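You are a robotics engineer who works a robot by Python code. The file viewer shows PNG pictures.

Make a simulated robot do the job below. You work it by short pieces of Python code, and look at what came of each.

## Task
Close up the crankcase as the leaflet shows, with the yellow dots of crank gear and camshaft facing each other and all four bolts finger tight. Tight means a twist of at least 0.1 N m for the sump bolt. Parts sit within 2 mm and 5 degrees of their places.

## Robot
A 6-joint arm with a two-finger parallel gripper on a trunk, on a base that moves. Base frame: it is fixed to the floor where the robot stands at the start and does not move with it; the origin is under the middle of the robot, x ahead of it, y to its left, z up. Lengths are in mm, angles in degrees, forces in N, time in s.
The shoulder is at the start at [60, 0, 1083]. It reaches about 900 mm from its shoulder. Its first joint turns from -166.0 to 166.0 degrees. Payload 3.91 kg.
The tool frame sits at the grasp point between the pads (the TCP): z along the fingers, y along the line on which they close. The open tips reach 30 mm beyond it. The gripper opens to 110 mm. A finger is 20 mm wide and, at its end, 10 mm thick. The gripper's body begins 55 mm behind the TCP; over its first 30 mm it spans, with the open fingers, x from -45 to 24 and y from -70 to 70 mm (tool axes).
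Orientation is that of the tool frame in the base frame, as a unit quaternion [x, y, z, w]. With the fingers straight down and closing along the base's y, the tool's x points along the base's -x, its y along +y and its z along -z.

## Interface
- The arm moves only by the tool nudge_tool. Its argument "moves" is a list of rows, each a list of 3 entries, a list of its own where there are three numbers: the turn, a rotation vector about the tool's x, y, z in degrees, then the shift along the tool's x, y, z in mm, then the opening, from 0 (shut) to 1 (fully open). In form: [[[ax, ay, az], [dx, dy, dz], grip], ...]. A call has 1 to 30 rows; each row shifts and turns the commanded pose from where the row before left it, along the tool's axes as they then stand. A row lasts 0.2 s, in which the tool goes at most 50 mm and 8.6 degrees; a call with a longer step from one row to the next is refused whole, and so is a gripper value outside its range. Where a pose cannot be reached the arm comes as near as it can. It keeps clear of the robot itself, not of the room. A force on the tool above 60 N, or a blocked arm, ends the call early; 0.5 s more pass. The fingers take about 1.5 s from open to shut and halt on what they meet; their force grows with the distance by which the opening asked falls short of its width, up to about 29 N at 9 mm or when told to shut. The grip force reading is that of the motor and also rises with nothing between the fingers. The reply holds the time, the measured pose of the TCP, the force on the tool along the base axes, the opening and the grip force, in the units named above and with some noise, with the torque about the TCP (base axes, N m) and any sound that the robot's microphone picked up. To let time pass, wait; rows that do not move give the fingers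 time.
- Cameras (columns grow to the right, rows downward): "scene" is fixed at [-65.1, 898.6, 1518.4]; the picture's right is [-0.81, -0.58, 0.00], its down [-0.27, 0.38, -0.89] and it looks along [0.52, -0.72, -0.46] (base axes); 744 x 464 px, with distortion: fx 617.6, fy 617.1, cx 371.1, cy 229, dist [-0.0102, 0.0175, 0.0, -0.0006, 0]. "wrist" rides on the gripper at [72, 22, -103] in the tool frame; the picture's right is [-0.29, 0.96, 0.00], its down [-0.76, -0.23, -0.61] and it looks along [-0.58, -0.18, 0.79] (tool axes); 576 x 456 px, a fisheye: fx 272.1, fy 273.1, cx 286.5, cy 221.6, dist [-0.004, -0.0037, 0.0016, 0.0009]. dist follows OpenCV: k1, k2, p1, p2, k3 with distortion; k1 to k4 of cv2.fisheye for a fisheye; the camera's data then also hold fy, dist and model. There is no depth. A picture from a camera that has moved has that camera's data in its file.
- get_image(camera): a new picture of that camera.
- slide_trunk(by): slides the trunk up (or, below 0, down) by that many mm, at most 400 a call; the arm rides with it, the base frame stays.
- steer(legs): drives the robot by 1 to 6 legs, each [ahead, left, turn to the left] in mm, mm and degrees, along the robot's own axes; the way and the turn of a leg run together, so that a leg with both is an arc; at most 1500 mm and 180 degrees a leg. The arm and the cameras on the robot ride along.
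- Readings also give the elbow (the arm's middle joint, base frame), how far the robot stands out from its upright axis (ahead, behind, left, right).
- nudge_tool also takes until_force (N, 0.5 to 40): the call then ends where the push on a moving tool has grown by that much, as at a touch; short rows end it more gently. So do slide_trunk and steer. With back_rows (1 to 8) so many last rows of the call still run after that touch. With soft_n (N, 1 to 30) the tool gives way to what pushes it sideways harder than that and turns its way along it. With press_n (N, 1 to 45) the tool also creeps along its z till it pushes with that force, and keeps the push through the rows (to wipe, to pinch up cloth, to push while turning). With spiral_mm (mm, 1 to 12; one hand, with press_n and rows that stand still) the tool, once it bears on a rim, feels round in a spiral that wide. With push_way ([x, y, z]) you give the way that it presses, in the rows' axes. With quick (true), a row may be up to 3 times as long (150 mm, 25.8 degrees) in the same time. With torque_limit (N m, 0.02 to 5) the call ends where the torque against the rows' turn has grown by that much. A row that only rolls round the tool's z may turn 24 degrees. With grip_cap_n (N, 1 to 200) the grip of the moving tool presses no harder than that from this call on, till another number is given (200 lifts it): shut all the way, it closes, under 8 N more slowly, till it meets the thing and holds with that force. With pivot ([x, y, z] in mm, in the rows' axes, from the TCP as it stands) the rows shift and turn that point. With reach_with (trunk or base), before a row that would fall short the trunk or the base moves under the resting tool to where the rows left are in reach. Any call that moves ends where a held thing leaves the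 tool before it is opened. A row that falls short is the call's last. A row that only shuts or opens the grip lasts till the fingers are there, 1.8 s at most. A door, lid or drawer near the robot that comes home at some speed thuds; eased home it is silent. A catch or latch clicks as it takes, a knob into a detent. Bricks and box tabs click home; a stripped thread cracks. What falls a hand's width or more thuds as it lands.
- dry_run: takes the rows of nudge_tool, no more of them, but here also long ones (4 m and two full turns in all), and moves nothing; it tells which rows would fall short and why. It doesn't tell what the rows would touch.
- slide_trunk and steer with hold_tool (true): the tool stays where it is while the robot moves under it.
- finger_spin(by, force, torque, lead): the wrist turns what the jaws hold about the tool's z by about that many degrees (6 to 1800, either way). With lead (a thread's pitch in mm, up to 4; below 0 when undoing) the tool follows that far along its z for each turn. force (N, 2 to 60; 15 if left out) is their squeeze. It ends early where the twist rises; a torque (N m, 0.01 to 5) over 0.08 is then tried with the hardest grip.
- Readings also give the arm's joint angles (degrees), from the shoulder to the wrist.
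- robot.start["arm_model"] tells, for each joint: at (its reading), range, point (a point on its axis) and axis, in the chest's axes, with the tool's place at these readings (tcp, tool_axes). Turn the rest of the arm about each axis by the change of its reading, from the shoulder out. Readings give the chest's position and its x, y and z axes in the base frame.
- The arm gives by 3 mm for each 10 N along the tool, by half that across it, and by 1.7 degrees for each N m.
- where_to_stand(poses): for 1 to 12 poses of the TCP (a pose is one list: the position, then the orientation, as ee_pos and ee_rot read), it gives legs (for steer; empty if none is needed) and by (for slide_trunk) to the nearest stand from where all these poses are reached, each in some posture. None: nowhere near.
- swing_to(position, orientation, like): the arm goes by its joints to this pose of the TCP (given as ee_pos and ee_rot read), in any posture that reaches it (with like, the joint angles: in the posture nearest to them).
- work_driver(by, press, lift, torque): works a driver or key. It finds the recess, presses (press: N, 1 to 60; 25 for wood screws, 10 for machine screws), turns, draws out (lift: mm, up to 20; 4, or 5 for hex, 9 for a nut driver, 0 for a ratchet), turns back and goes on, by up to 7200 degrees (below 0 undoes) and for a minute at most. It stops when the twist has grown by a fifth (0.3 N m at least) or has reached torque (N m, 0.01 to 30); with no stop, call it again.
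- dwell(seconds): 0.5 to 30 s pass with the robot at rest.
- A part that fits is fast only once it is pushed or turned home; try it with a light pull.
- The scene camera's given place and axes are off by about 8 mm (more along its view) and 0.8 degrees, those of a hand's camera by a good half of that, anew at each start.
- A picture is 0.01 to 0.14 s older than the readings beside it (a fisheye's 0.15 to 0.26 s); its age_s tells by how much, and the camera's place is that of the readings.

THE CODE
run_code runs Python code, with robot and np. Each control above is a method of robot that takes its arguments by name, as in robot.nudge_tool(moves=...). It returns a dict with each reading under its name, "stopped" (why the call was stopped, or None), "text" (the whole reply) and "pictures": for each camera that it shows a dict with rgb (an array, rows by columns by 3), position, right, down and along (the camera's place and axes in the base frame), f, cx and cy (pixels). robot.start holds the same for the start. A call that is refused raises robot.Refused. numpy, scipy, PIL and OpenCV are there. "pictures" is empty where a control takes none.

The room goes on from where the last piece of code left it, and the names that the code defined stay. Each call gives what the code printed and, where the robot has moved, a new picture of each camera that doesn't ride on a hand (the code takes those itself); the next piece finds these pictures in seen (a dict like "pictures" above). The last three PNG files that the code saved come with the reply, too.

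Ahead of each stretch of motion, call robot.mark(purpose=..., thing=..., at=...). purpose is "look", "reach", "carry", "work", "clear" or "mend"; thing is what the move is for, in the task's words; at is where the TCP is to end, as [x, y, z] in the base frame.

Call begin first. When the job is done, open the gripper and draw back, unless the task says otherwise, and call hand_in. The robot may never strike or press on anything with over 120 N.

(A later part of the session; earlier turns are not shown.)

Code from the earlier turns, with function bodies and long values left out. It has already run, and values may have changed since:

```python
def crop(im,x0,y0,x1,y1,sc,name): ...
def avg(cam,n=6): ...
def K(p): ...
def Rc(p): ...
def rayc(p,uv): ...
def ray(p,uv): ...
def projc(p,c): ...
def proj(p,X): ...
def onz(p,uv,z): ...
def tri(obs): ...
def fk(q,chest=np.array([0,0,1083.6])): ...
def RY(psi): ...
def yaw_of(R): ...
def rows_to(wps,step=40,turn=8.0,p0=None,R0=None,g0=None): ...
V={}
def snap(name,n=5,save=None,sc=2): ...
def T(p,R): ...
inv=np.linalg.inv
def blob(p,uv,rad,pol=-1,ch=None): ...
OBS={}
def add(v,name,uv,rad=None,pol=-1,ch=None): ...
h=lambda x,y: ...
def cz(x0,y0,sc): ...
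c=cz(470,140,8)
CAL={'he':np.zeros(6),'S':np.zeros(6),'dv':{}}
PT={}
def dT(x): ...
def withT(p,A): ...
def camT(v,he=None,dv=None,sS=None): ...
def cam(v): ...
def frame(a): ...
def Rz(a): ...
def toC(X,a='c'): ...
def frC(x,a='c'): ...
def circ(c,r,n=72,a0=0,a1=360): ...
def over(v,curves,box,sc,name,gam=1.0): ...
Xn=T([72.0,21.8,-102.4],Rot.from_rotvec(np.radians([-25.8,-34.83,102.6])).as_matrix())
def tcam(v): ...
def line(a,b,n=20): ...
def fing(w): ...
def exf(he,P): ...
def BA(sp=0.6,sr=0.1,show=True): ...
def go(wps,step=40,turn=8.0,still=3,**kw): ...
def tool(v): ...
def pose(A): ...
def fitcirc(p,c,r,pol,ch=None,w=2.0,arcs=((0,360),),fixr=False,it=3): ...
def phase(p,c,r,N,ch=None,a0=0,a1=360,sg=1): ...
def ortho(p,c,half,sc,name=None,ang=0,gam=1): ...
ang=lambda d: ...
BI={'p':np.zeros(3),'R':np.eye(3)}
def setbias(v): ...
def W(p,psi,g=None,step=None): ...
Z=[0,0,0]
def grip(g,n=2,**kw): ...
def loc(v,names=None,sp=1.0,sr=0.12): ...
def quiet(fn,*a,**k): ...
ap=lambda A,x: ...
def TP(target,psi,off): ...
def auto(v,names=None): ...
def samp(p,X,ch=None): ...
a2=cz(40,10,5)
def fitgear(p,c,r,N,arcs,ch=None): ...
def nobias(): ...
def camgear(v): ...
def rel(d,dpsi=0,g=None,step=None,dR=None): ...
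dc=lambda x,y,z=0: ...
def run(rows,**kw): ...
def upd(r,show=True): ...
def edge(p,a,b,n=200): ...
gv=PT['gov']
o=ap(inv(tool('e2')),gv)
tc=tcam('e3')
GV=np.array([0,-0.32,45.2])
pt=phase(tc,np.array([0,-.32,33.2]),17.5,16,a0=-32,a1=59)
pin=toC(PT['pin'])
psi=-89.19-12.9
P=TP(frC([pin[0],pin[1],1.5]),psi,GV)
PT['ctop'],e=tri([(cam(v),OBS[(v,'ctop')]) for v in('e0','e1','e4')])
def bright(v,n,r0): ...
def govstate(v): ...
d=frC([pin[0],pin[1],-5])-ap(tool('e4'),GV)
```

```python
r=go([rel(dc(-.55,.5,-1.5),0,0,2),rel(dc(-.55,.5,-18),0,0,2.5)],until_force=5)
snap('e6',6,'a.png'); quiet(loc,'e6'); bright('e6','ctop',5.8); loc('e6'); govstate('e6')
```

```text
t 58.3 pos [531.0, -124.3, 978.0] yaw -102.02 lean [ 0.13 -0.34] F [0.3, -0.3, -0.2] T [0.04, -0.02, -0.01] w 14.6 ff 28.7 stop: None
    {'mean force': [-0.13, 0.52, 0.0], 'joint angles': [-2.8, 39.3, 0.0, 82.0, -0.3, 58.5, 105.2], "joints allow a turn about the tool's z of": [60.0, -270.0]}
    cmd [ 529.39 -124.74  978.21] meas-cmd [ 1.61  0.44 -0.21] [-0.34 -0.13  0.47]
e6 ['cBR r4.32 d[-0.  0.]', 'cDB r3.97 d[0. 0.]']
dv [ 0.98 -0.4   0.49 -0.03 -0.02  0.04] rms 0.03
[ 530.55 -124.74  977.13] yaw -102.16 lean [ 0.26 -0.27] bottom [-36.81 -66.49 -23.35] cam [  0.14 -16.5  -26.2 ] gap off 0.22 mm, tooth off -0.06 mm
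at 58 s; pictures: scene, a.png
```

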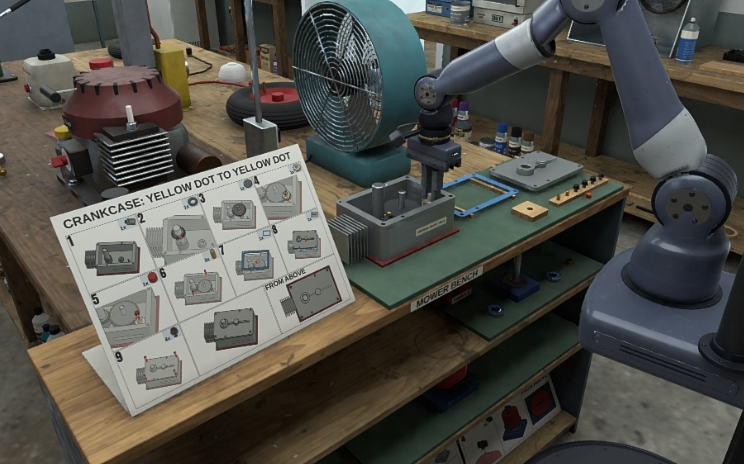

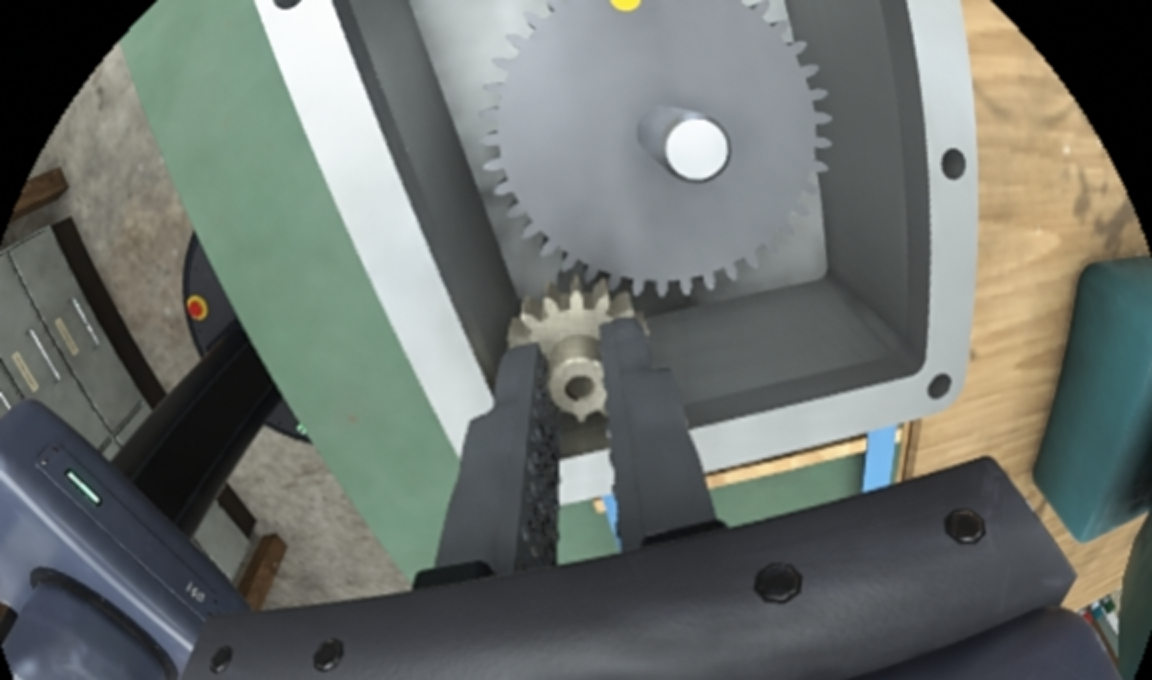

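```python
r=go([rel([0,0,-19.5],0,0,2)],until_force=5)
snap('e7',6); quiet(loc,'e7'); bright('e7','ctop',5.8); loc('e7'); govstate('e7')
crop(V['e7']['rgb'],220,110,370,240,8,'a.png')
```

```text
t 60.9 pos [529.7, -124.6, 963.9] yaw -102.02 lean [ 0.2  -0.43] F [0.1, 1.0, -0.4] T [0.02, 0.03, 0.02] w 14.6 ff 29.0 stop: stopped in row 11: the force on the tool changed by as much as was asked; the commanded pose now lies on the row's line, as far along as the tool got
    {'joint angles': [-2.8, 40.6, 0.0, 82.7, -0.3, 56.5, 105.2], "joints allow a turn about the tool's z of": [60.0, -270.0]}
    cmd [ 529.39 -124.74  963.9 ] meas-cmd [0.31 0.14 0.  ] [-0.43 -0.2   0.47]
e7 ['cBR r4.35 d[-0. -0.]', 'cDB r3.99 d[0. 0.]']
dv [-0.21  0.02  0.43 -0.02 -0.05  0.09] rms 0.04
[ 530.65 -124.67  963.36] yaw -102.17 lean [ 0.13 -0.24] bottom [-36.84 -66.4  -37.12] cam [ -0.09 -16.52 -26.2 ] gap off 0.28 mm, tooth off -0.03 mm
at 61 s; pictures: scene, a.png
```

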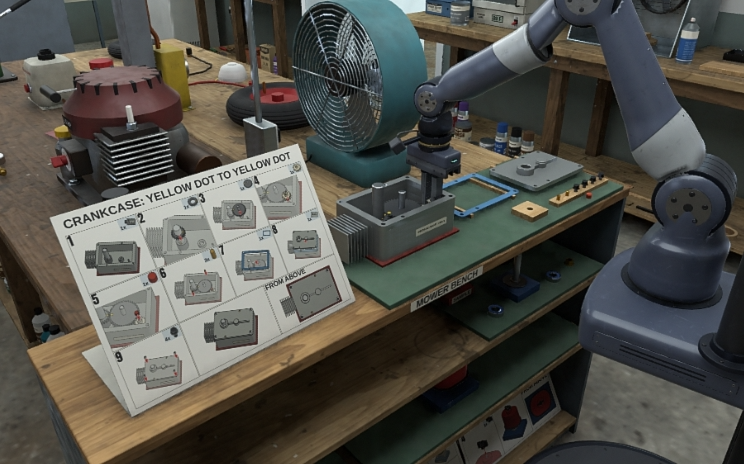

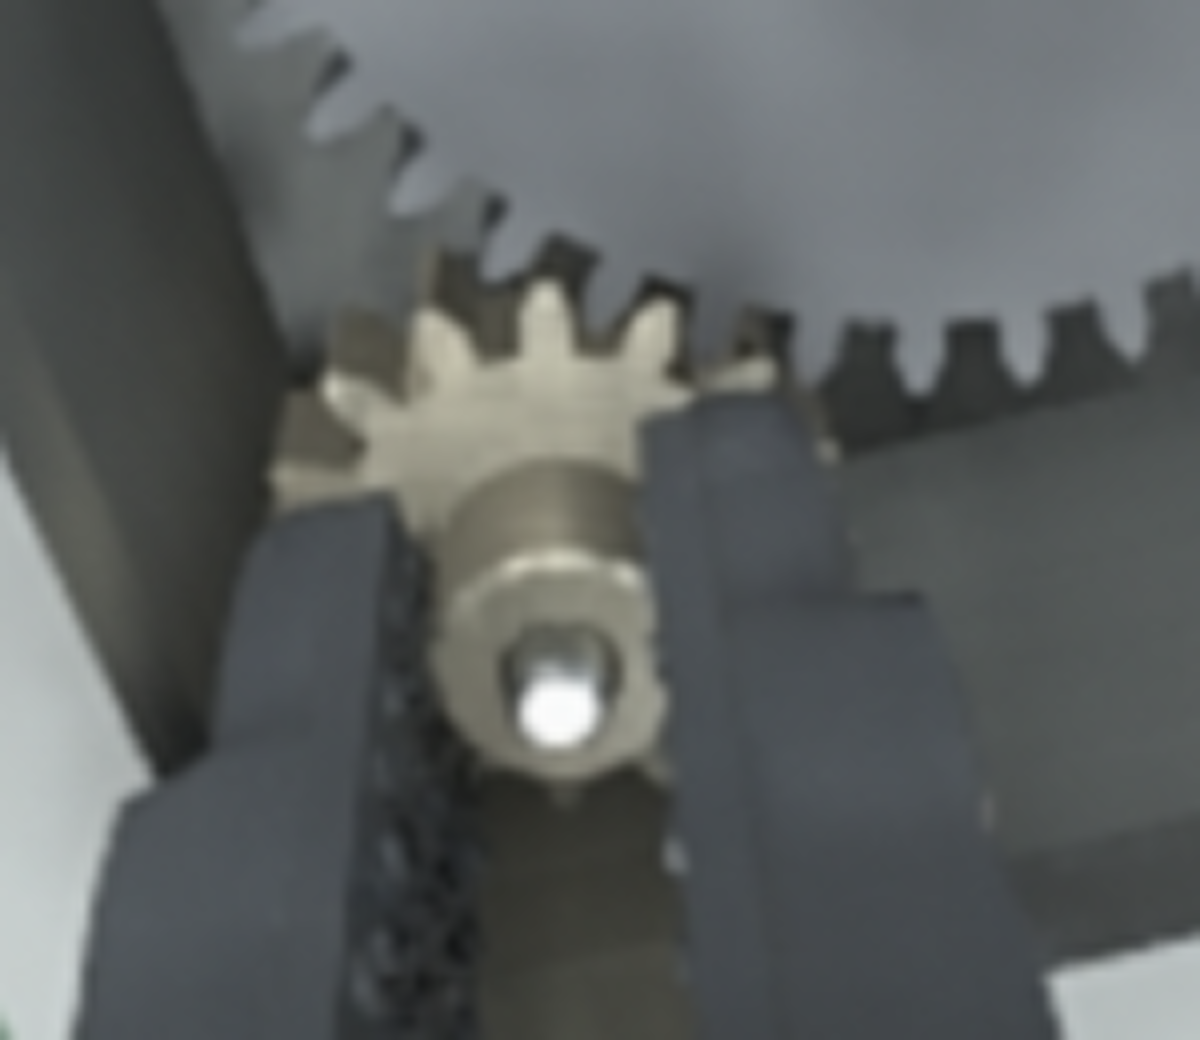

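```python
RED=[1,-.5,-.5]
capo=[(cam('a1'),blob(V['a1'],h(634,208),6.5,1,RED)[0]),(cam('a2'),a2(318,467)),(cam('S'),c(951,432))]
cp,e=tri(capo); print(cp,e,fitcirc(cam('a1'),cp,6.5,-1,RED))
robot.mark(purpose='clear',thing='governor gear',at=[530,-125,1010])
r=run([[Z,Z,0.178]])
r=go([rel([0,0,45],0,0.178,15)],still=3)
snap('e8',6); quiet(loc,'e8'); bright('e8','ctop',5.8); loc('e8')
for z in(-25,-26,-27): cc,ph=fitgear(cam('e8'),frC([pin[0],pin[1],z]),(16.5,17.5,18.5),16,((20,160),)); print(toC(cc),ph)
crop(V['e8']['rgb'],220,90,370,220,7,'b.png')
nobias(); robot.mark(purpose='reach',thing='red cap',at=[cp[0],cp[1],902])
r=go([W([440,-290,1015],-60,0.25),W([cp[0]+8,cp[1]+20,960],-18,0.25),W([cp[0],cp[1],925],-12.7,0.25,20)])
snap('f1',6,'a.png'); loc('f1'); print(pose(tool('f1')))
```

```text
[ 309.35 -490.79  879.36] [array([0.08, 0.21]), array([ 0.17, -0.05]), array([ 0.16, -0.01])] (array([ 309.17, -490.73,  879.36]), np.float64(6.7471231115764825), np.float64(0.1024859220434875))
t 61.5 pos [530.8, -125.3, 962.9] yaw -102.02 lean [ 0.13 -0.34] F [-0.7, -0.7, 0.1] T [-0.02, -0.01, -0.01] w 19.5 ff 0.1 stop: None
    {'mean force': [-0.35, 0.35, -0.1], 'joint angles': [-2.8, 40.7, 0.0, 82.6, -0.4, 56.4, 105.3], "joints allow a turn about the tool's z of": [60.0, -270.0]}
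    cmd [ 529.39 -124.74  963.9 ] meas-cmd [ 1.41 -0.56 -1.  ] [-0.34 -0.13  0.47]
t 62.8 pos [529.6, -125.0, 1009.1] yaw -102.02 lean [ 0.13 -0.34] F [-0.3, 0.2, -0.4] T [0.01, 0.0, 0.01] w 19.5 ff 0.1 stop: None
    {'mean force': [-0.04, 0.11, 0.2], 'joint angles': [-2.8, 36.5, 0.0, 80.5, -0.4, 62.8, 105.2], "joints allow a turn about the tool's z of": [60.0, -270.0]}
    cmd [ 529.39 -124.74 1008.9 ] meas-cmd [ 0.21 -0.26  0.2 ] [-0.34 -0.13  0.47]
e8 ['cBR r4.29 d[0. 0.]', 'cDB r3.93 d[0. 0.]', 'gBL r3.82 d[-0.  0.]']
dv [ 0.61  0.95  0.03 -0.06 -0.03  0.18] rms 0.04
[-36.83 -66.68 -25.  ] -4.979595998332884
[-36.91 -67.03 -26.  ] -4.905444408788512
[-37.03 -67.38 -27.  ] -4.93808995617775
t 67.1 pos [312.0, -494.3, 924.5] yaw -12.29 lean [ 0.31 -0.38] F [0.5, 0.6, -0.1] T [-0.03, -0.01, 0.0] w 27.6 ff 0.0 stop: None
    {'mean force': [0.11, 0.02, -0.16], 'joint angles': [53.0, 39.5, 0.0, 94.1, 0.1, 46.0, -40.6], "joints allow a turn about the tool's z of": [210.0, -130.0]}
    cmd [ 309.35 -490.79  925.  ] meas-cmd [ 2.65 -3.51 -0.5 ] [-0.38 -0.3   0.41]
no points
[ 312.36 -493.9   924.19] yaw -12.23 lean [ 0.23 -0.19]
at 67 s; pictures: scene, b.png, a.png
```

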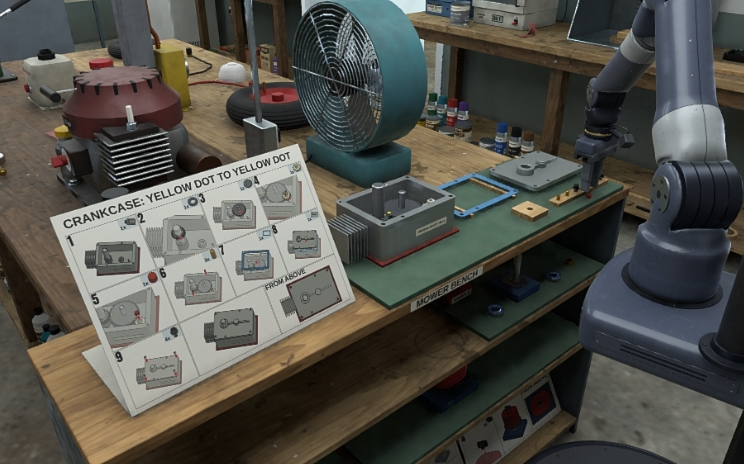

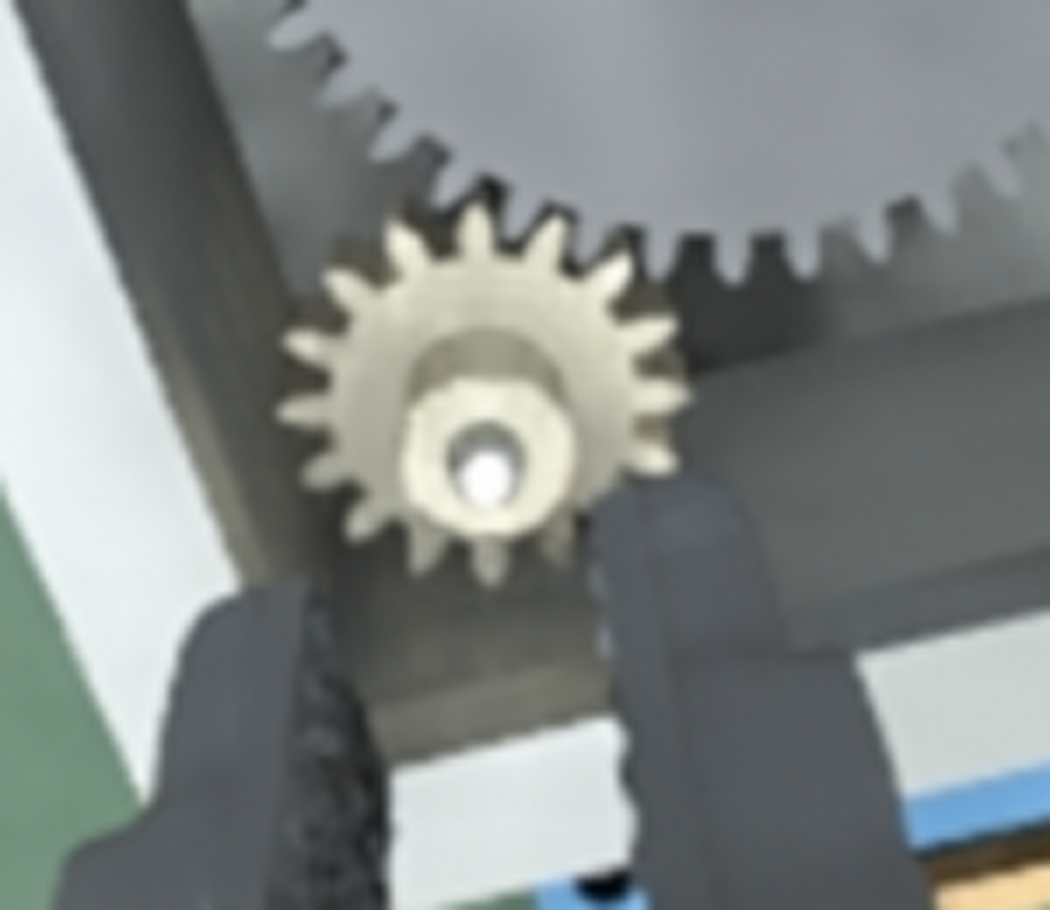

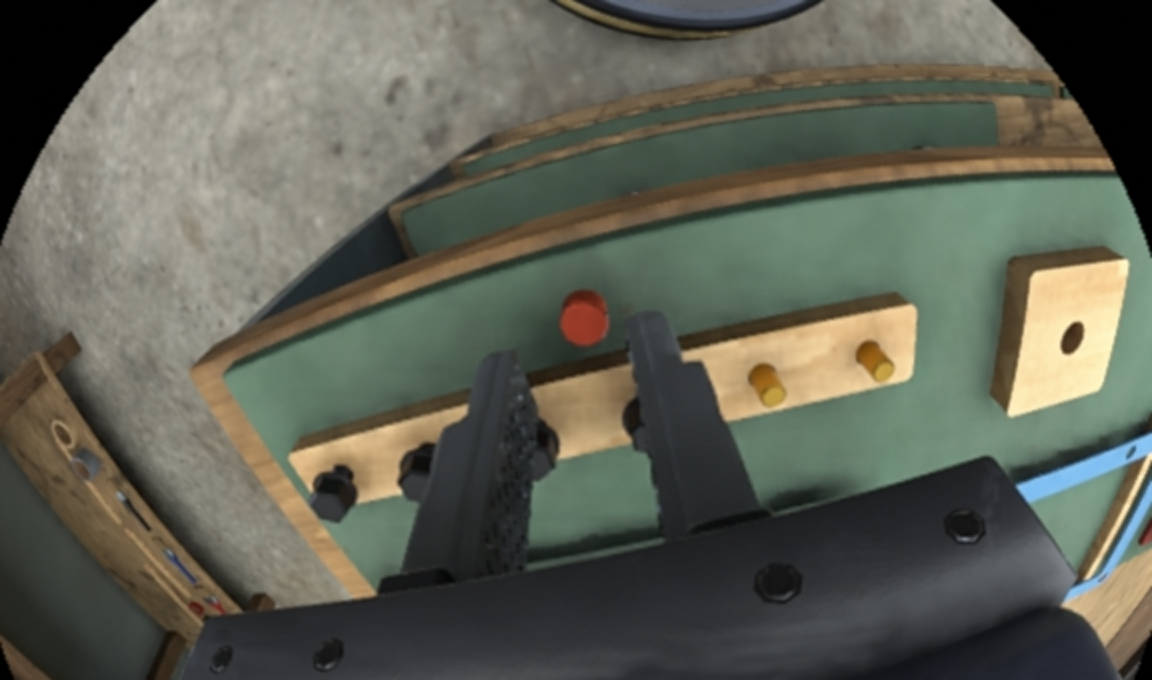

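```python
PT['cap']=cp
over('f1',[circ(cp,6.7,24),circ(cp+[0,0,-9],6.7,24)],(265,135,325,185),16,'a.png',.8)
over('f1',[circ(PT[k]+[0,0,z],3.5,16) for k in('dw1','dw2') for z in(0,-12)],(360,140,470,215),11,'b.png',.8)
over('f1',[],(135,190,335,275),7,'c.png',.55);
```

```text
at 67 s; pictures: a.png, b.png, c.png
```

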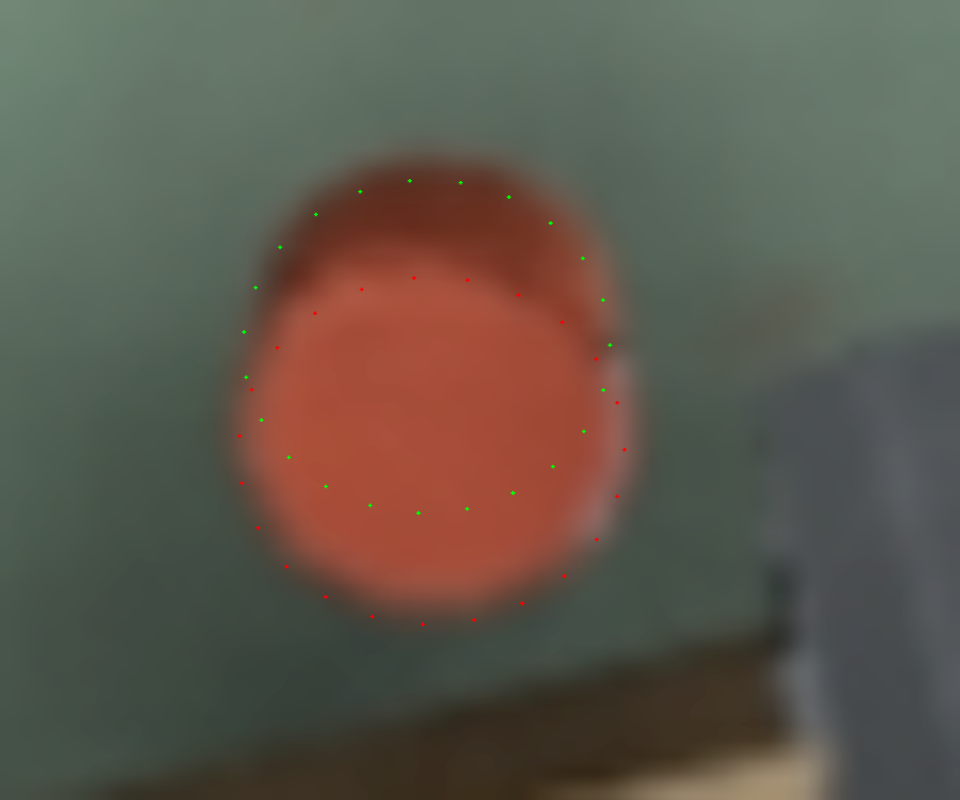

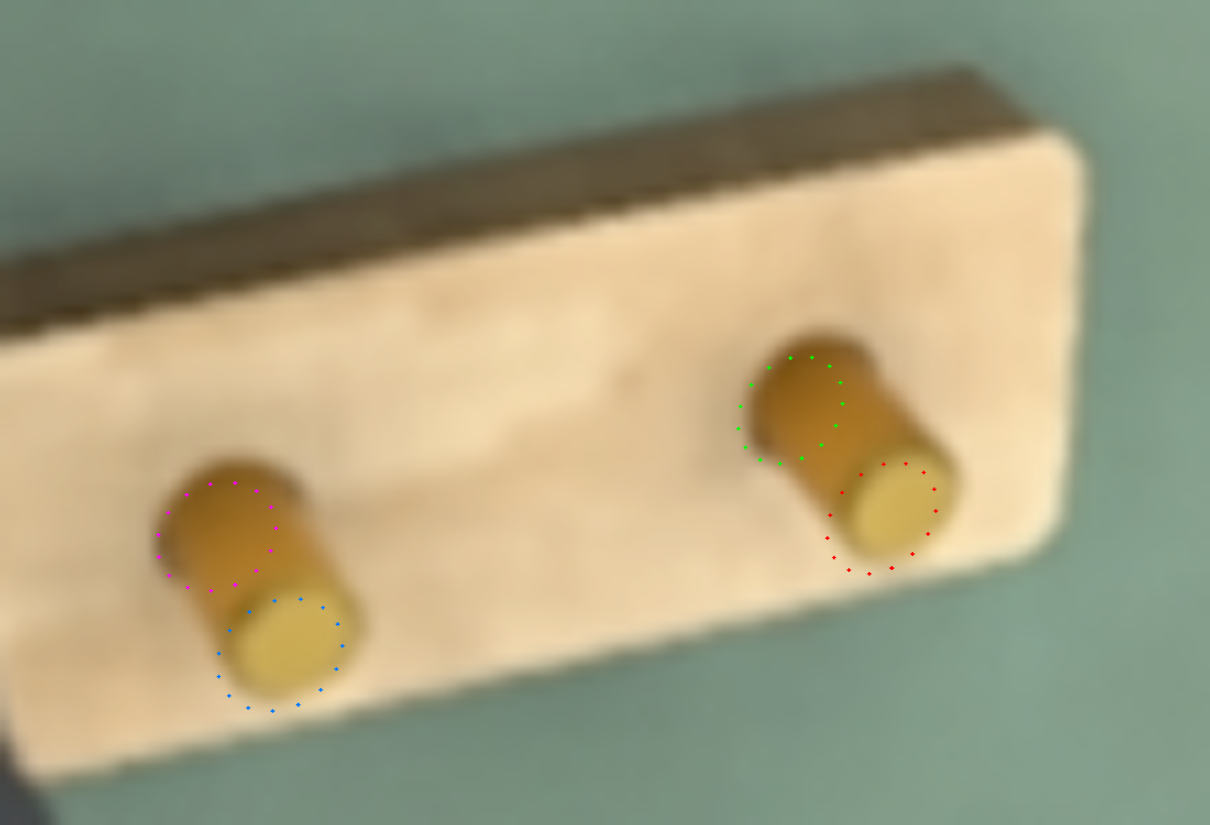

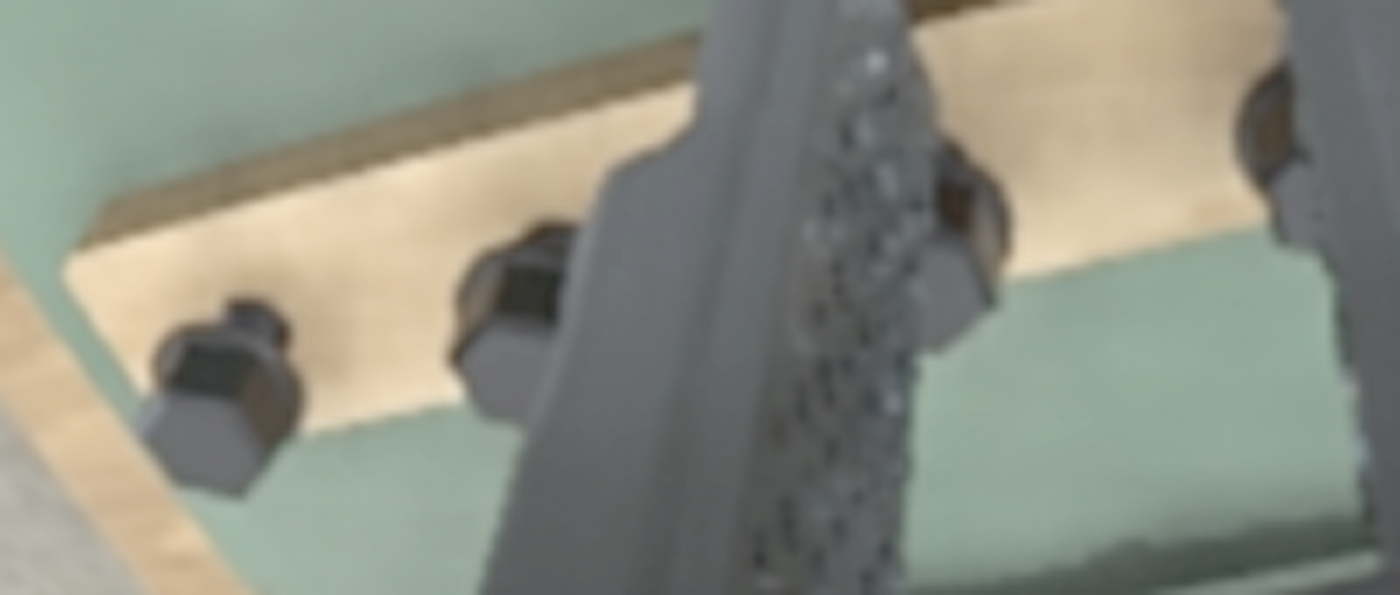

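```python
q=cz(360,140,11)
add('f1','dw1',q(899,506)); add('f1','dw2',q(294,643)); add('f1','cap',cz(265,135,16)(430,430)); add('f1','gDF',h(1131,451),2.5)
for v,(p_,uv) in zip(('a1','a2','S'),capo): add(v,'cap',uv)
add('d3','dw1',h(371,75),5.7,1,[0,1,-.6]); add('d2','dw1',proj(cam('d2'),PT['dw1'])[0],5.7,1,[0,1,-.6])
for k in [k for k in OBS if k[0] in('d6','e2','e5','e6','d5')]: OBS.pop(k)
OBS.pop(('e1','ctop'))
BA(1.0,0.12,show=['cap','dw1','dw2','pin']); print(frame('c'),(Xn@dT(CAL['he']))[:3,3])
cp=PT['cap']; print(pose(tool('f1')))
d=np.array([cp[0],cp[1],cp[2]+23.5])-tool('f1')[:3,3]; d[:2]*=.7
r=go([rel(d,-.4,0.25,8,dR=[.15,.15,0])],still=3)
snap('f2',4); tc=tcam('f2'); zt=tool('f2')[2,3]-cp[2]; print(pose(tool('f2')),fitcirc(tc,[0,0,zt],7,-1,RED,w=3,arcs=((107,287),)))
over(tc,[circ([0,0,zt],7,24)],(230,140,350,230),10,'a.png',.8);
```

```text
f1 gDF [565.15 225.66] [2.93 7.62] moved 0.4
d3 dw1 [185.13  37.3 ] [10.34 11.24] moved 0.1
d2 dw1 [186.92  34.64] [10.27 11.38] moved 0.0
cost 69.3 n 287 he [-1.95 -0.53 11.5   0.15  0.22  0.19] +- [0.21 0.2  0.39 0.05 0.07 0.07] S [-1.91  4.88  9.32 -0.94 -0.38  0.01]
a3 rms 0.10 [-4.52 -0.63  0.93 -0.13 -0.01 -0.16] []
a2 rms 0.10 [ 1.71 -0.87  0.06 -0.05  0.06 -0.01] []
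a1 rms 0.07 [-1.13 -0.37 -0.58  0.04  0.   -0.17] []
S rms 0.09 None []
b3 rms 0.11 [ 0.62 -0.5  -0.74 -0.08 -0.02  0.03] []
c1 rms 0.15 [ 0.01  0.7  -0.66 -0.1   0.09  0.03] []
c4 rms 0.04 [ 0.87  0.7   0.62 -0.01  0.06 -0.03] []
c6 rms 0.07 [-0.1  -0.46  0.32 -0.01  0.05 -0.01] []
c7 rms 0.16 [ 0.66  0.38 -0.3   0.07 -0.06  0.04] []
d1 rms 0.08 [-0.01 -0.62 -0.62 -0.02  0.03 -0.08] []
d2 rms 0.06 [ 0.1  -0.18 -0.45  0.04  0.09  0.06] []
d3 rms 0.05 [ 0.01  0.91 -0.04  0.09 -0.04 -0.11] []
d4 rms 0.05 [ 0.91 -0.27  0.47  0.04  0.02  0.07] []
d7 rms 0.06 [-0.92  0.07  0.32  0.    0.03  0.01] []
e0 rms 0.05 [-0.42  0.11 -0.61  0.06 -0.01  0.03] []
e1 rms 0.02 [ 0.98 -0.18  1.52 -0.05  0.06 -0.04] []
e4 rms 0.03 [ 0.25  0.52  0.66 -0.01 -0.02  0.  ] []
e7 rms 0.00 [-0.26 -0.22  0.08  0.   -0.02  0.01] []
e8 rms 0.02 [ 0.52  0.7  -0.43 -0.04 -0.01  0.11] []
f1 rms 0.03 [ 0.21 -0.01  1.31  0.   -0.11  0.02] []
cap [ 308.9 -490.6  879.2] [0.63 0.68 0.64]
dw1 [ 357.16 -416.33  891.24] [0.52 0.54 0.57]
dw2 [ 348.98 -451.16  891.1 ] [0.57 0.59 0.59]
pin [ 530.79 -124.61  947.55] [0.31 0.31 0.5 ]
(array([581.2 , -67.69, 955.15]), np.float64(-12.734167957700972)) [ 66.27  18.02 -92.96]
[ 313.04 -494.29  923.13] yaw -12.31 lean [ 0.19 -0.26]
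t 68.4 pos [309.9, -489.2, 904.5] yaw -12.86 lean [ 0.21 -0.14] F [-0.1, -1.0, -0.8] T [0.0, -0.03, 0.0] w 27.6 ff 0.0 stop: None
    {'mean force': [0.24, -0.07, 0.3], 'joint angles': [52.8, 41.5, 0.0, 95.4, 0.1, 42.8, -39.9], "joints allow a turn about the tool's z of": [210.0, -130.0]}
    cmd [ 306.45 -488.21  904.57] meas-cmd [ 3.45 -0.99 -0.07] [-0.29 -0.36  0.24]
[ 311.   -489.25  904.12] yaw -12.73 lean [ 0.21 -0.13] (array([ 1.58, -2.28, 24.92]), np.float64(6.7580105695700405), np.float64(0.06852583343864627))
at 68 s; pictures: scene, a.png
```

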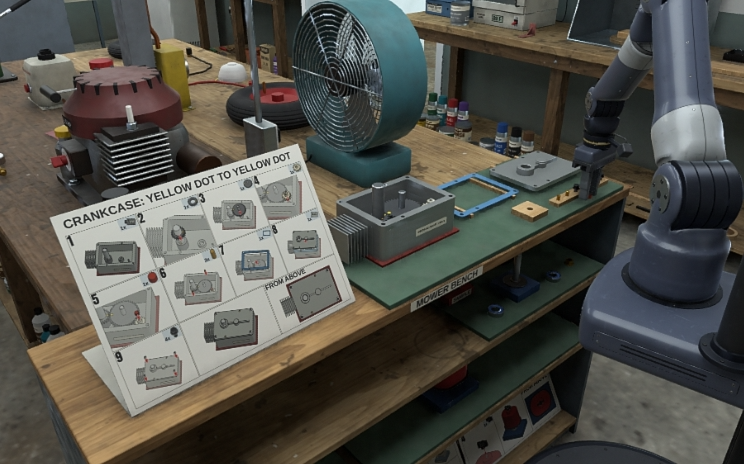

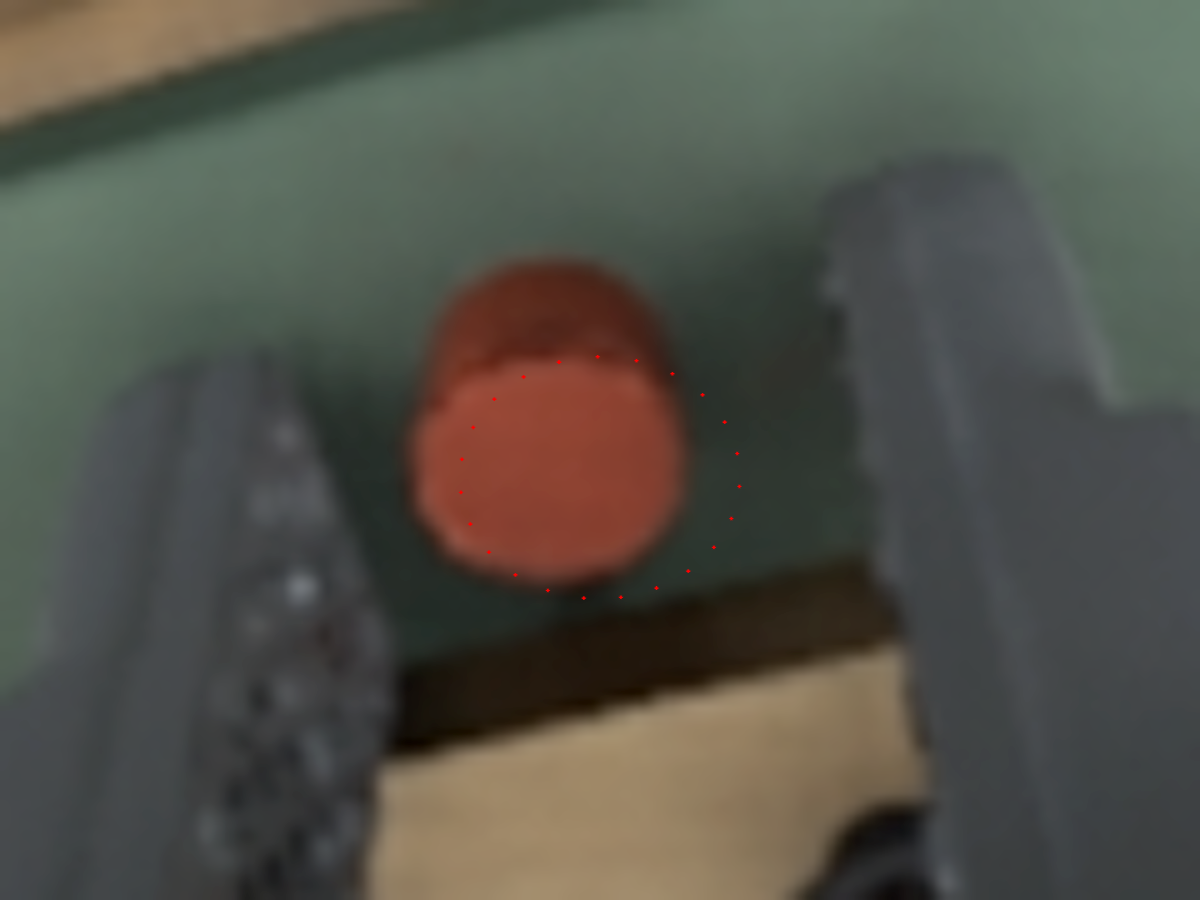

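```python
r=run([[Z,[1.2,-1.3,.8],0.25],[Z,Z,0.0],[Z,Z,0.0]])
snap('f3',4); zt=tool('f3')[2,3]-cp[2]; print(pose(tool('f3')),zt)
assert 10<r['gripper_width']<15
pin=toC(PT['pin']); psi=frame('c')[1]; CP=np.array([0.5,-.4,32.5]); P=TP(frC([pin[0],pin[1],6]),psi,CP)
robot.mark(purpose='carry',thing='red cap',at=[P[0],P[1],976])
r=go([rel([0,0,45],0,0,25),W([400,-340,1010],psi,0),W([P[0]-4,P[1]-8,1015],psi,0),W(P,psi,0,10)])
snap('f4',8,'a.png'); quiet(loc,'f4'); bright('f4','ctop',5.8); loc('f4'); print(pose(tool('f4')),toC(ap(tool('f4'),CP)),pin)
over(tcam('f4'),[circ(CP-[0,0,9],7,24),circ(CP,7,24),circ(ap(inv(tool('f4')),PT['pin']),2.5,12)],(240,130,340,220),12,'b.png',.8);
```

```text
t 69.5 pos [309.6, -491.0, 903.6] yaw -12.86 lean [ 0.21 -0.14] F [-0.1, -0.2, 0.3] T [0.02, -0.01, 0.02] w 12.0 ff 29.1 stop: None
    {'mean force': [-0.31, -0.4, 0.29], 'joint angles': [53.1, 41.7, 0.0, 95.2, 0.1, 42.7, -40.2], "joints allow a turn about the tool's z of": [210.0, -130.0]}
    cmd [ 304.98 -489.2   903.77] meas-cmd [ 4.62 -1.8  -0.17] [-0.29 -0.36  0.24]
[ 308.31 -490.62  902.55] yaw -12.69 lean [ 0.2  -0.19] 23.352683181529073
t 74.4 pos [533.7, -123.9, 991.9] yaw -12.29 lean [ 0.43 -0.28] F [-0.7, -0.8, 0.1] T [0.03, 0.01, 0.01] w 12.0 ff 29.1 stop: None
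    {'mean force': [0.0, -0.27, -0.02], 'joint angles': [-2.8, 38.1, 0.0, 81.1, -0.3, 60.3, 15.4], "joints allow a turn about the tool's z of": [150.0, -180.0]}
    cmd [ 531.37 -124.33  993.65] meas-cmd [ 2.33  0.43 -1.75] [-0.28 -0.43  0.45]
f4 ['cFL r4.32 d[-0. -0.]', 'cFR r4.34 d[0. 0.]', 'cDF r3.93 d[-0.1 -0.1]', 'gFL r4.15 d[-0.1 -0. ]', 'gDF r3.95 d[-0.1  0.1]']
dv [-0.67 -0.21  0.83  0.01  0.06 -0.06] rms 0.11
[ 532.58 -124.41  990.91] yaw -12.21 lean [ 0.42 -0.19] [-35.16 -66.5    3.26] [-36.62 -66.63  -7.6 ]
at 74 s; pictures: scene, a.png, b.png
```

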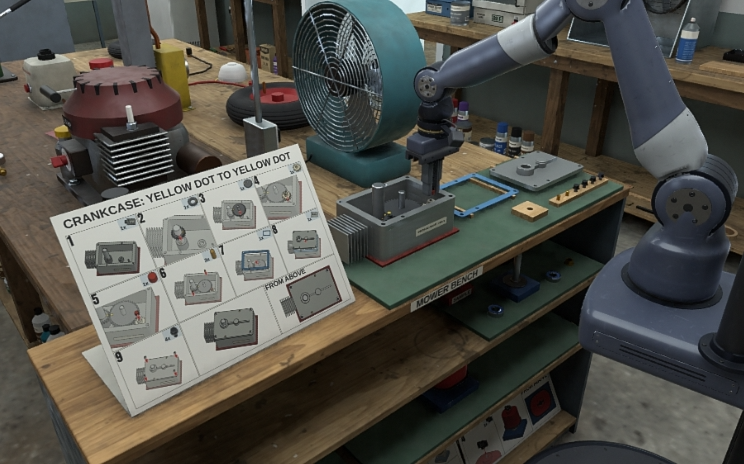

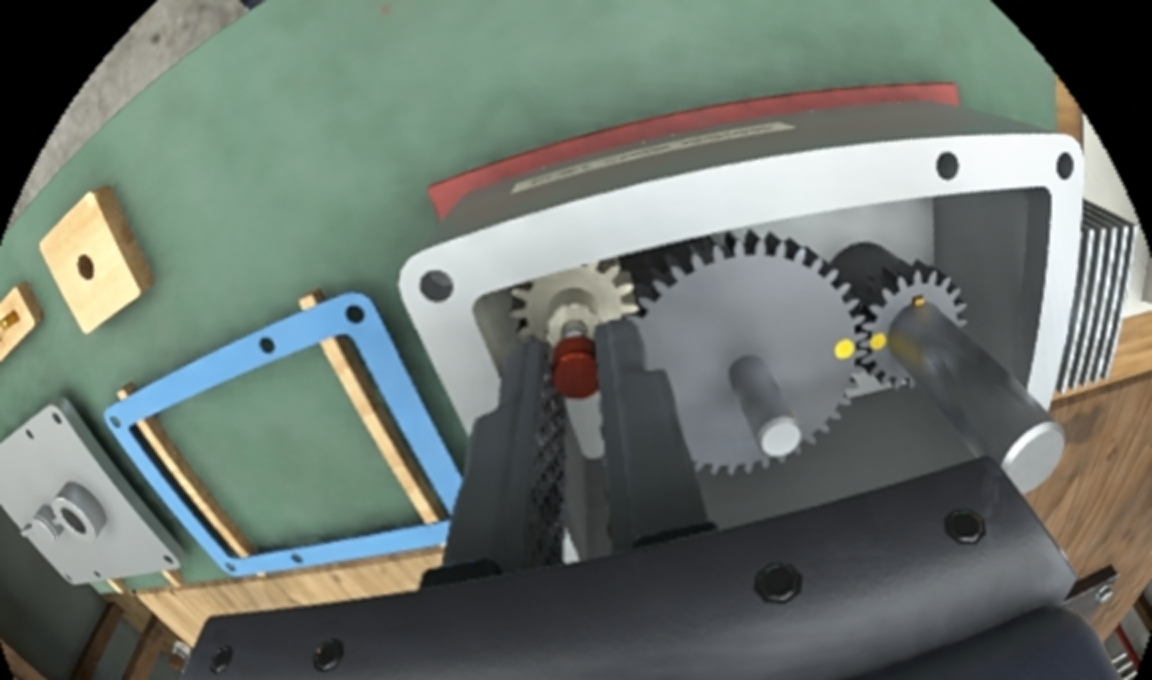

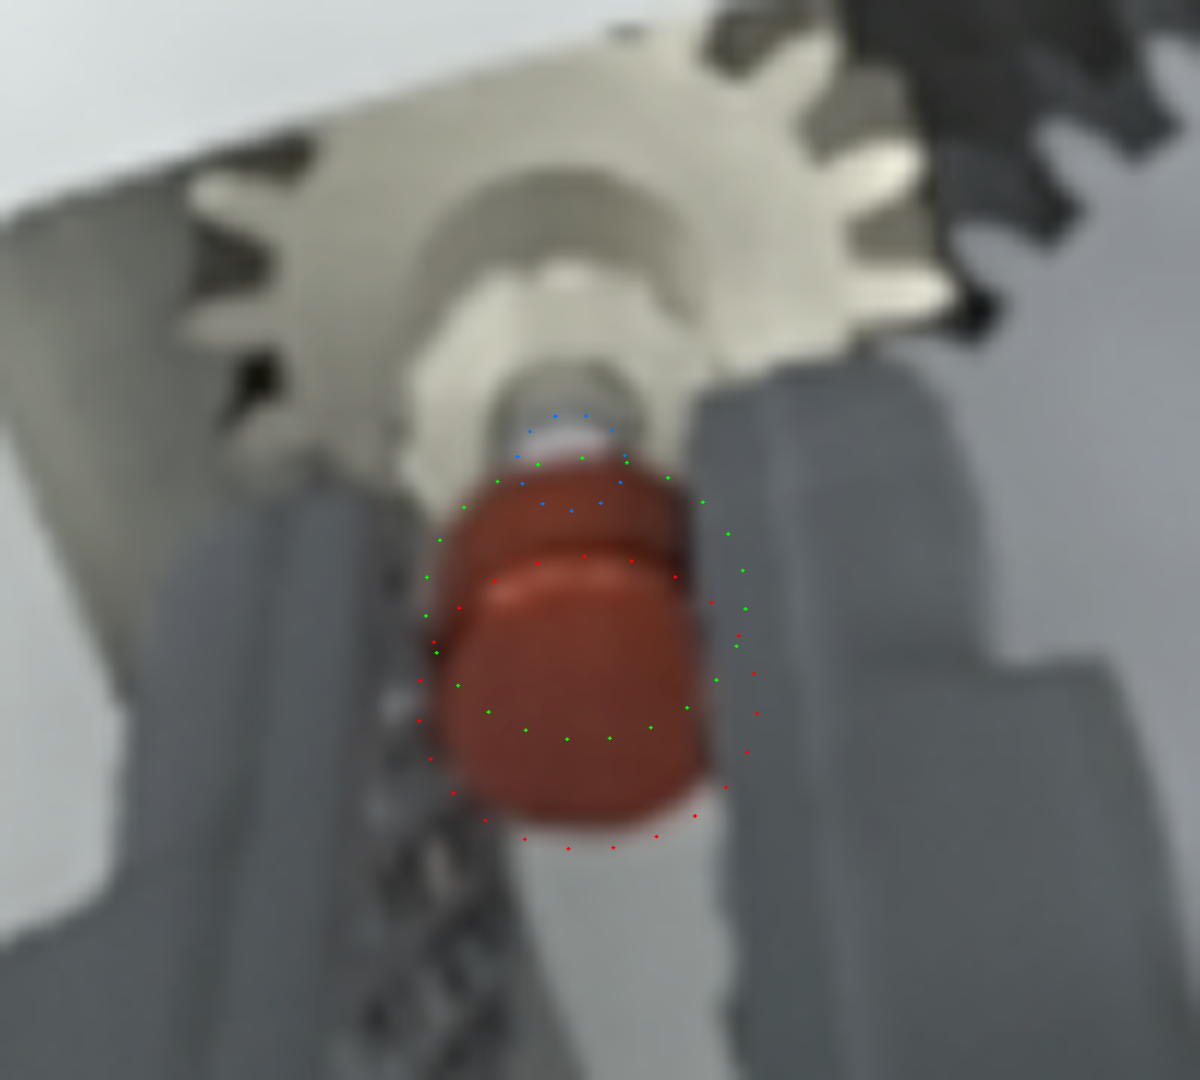

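```python
print(fitcirc(tcam('f4'),[.8,-.4,23.5],6.6,-1,RED,w=1.2,arcs=((140,290),(-20,50))))
CP=np.array([0.85,-.4,32.3])
d=frC([pin[0],pin[1],-5.5])-ap(tool('f4'),CP); d[:2]*=.8
r=go([rel(d,0,0,3)],until_force=4)
snap('f5',6); quiet(loc,'f5'); bright('f5','ctop',5.8); loc('f5'); print(pose(tool('f5')),toC(ap(tool('f5'),CP)),pin)
```

```text
(array([ 0.89, -0.21, 23.5 ]), np.float64(6.564857486976383), np.float64(0.08923419783092837))
t 75.9 pos [532.0, -124.3, 984.4] yaw -12.29 lean [ 0.43 -0.28] F [1.0, 0.0, 0.4] T [0.0, 0.03, -0.02] w 12.0 ff 28.9 stop: None
    {'mean force': [-0.01, 0.05, -0.18], 'joint angles': [-2.8, 38.9, 0.0, 81.5, -0.3, 59.1, 15.4], "joints allow a turn about the tool's z of": [150.0, -180.0]}
    cmd [ 530.48 -124.24  984.69] meas-cmd [ 1.52 -0.06 -0.29] [-0.28 -0.43  0.45]
f5 ['cFL r4.29 d[-0.  0.]', 'cFR r4.35 d[ 0. -0.]', 'cDF r3.93 d[-0.1 -0.1]', 'gFL r4.10 d[-0.1  0.1]', 'gDF r3.87 d[-0.  0.]']
dv [ 0.04 -0.06 -0.   -0.04  0.   -0.05] rms 0.12
[ 532.78 -124.48  983.56] yaw -12.21 lean [ 0.42 -0.17] [-35.3  -66.51  -3.9 ] [-36.62 -66.63  -7.6 ]
at 76 s; pictures: scene
```

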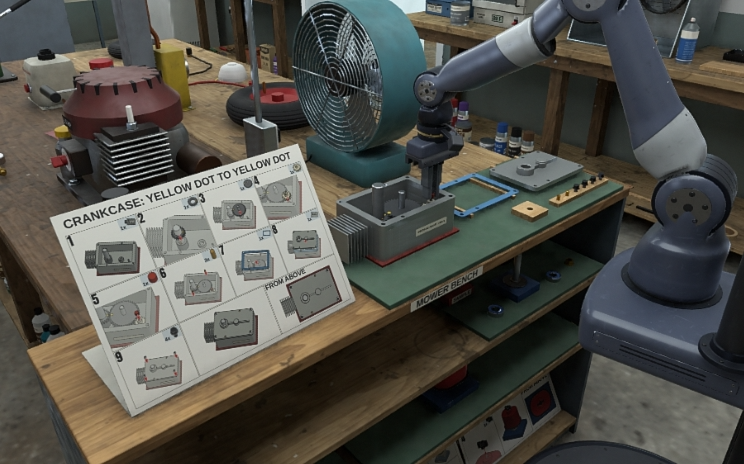

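```python
CP=np.array([0.88,-.3,32.3])
r=go([rel(dc(-1.3,-.15,-2),0,0,3)],until_force=4)
snap('f6',6); quiet(loc,'f6'); bright('f6','ctop',5.8); loc('f6'); print(pose(tool('f6')),toC(ap(tool('f6'),CP)),pin)
```

```text
t 76.9 pos [531.3, -124.5, 982.4] yaw -12.29 lean [ 0.43 -0.28] F [1.3, 0.2, 0.1] T [0.0, 0.01, 0.03] w 12.0 ff 28.4 stop: None
    {'mean force': [-0.05, -0.06, -0.17], 'joint angles': [-2.8, 38.9, 0.0, 81.9, -0.3, 58.8, 15.4], "joints allow a turn about the tool's z of": [150.0, -180.0]}
    cmd [ 529.18 -124.1   982.69] meas-cmd [ 2.12 -0.4  -0.29] [-0.28 -0.43  0.45]
f6 ['cFL r4.26 d[-0.  -0.1]', 'cFR r4.35 d[-0.  0.]', 'cDF r3.92 d[-0.1 -0.1]', 'gFL r4.13 d[-0.2  0. ]', 'gDF r3.96 d[-0.1  0.1]']
dv [ 0.04  0.84 -0.05  0.01 -0.01  0.05] rms 0.12
[ 530.99 -124.11  981.39] yaw -12.23 lean [ 0.43 -0.21] [-37.15 -66.47  -6.07] [-36.62 -66.63  -7.6 ]
at 77 s; pictures: scene
```

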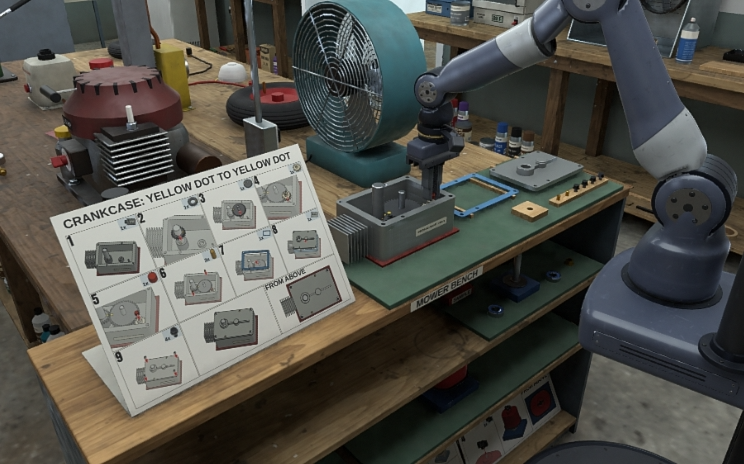

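```python
robot.mark(purpose='work',thing='red cap',at=[531,-124,976])
r=go([rel(dc(.3,0,-1.2),0,0,1.5),rel(dc(.3,0,-11),0,0,1.5)],until_force=6)
snap('f7',6); quiet(loc,'f7'); bright('f7','ctop',5.8); loc('f7'); print(pose(tool('f7')),toC(ap(tool('f7'),CP)),pin)
print(fitcirc(tcam('f7'),[.8,-.4,23.5],6.6,-1,RED,w=1.2,arcs=((140,290),(-20,50))))
crop(V['f7']['rgb'],240,130,340,220,12,'a.png')
```

```text
t 78.8 pos [531.1, -124.1, 976.1] yaw -12.29 lean [ 0.53 -0.4 ] F [1.9, -2.0, 0.5] T [-0.05, -0.06, -0.01] w 12.0 ff 28.6 stop: stopped in row 7: the force on the tool changed by as much as was asked; the commanded pose now lies on the row's line, as far along as the tool got
    {'joint angles': [-2.8, 39.4, 0.0, 82.2, -0.4, 57.9, 15.5], "joints allow a turn about the tool's z of": [150.0, -180.0]}
    cmd [ 529.47 -124.17  976.1 ] meas-cmd [1.63 0.07 0.  ] [-0.41 -0.53  0.45]
f7 ['cFL r4.27 d[-0.  -0.1]', 'cFR r4.35 d[ 0. -0.]', 'cDF r3.95 d[-0.1 -0.1]', 'gFL r4.09 d[-0.   0.1]', 'gDF r4.05 d[-0.1  0.1]']
dv [-0.58  0.29 -0.23  0.05  0.02  0.09] rms 0.11
[ 531.8  -124.57  975.78] yaw -12.22 lean [ 0.47 -0.26] [-36.23 -66.76 -11.68] [-36.62 -66.63  -7.6 ]
(array([ 0.85, -0.26, 23.5 ]), np.float64(6.5359686035470395), np.float64(0.06498006743781856))
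at 79 s; pictures: scene, a.png
```

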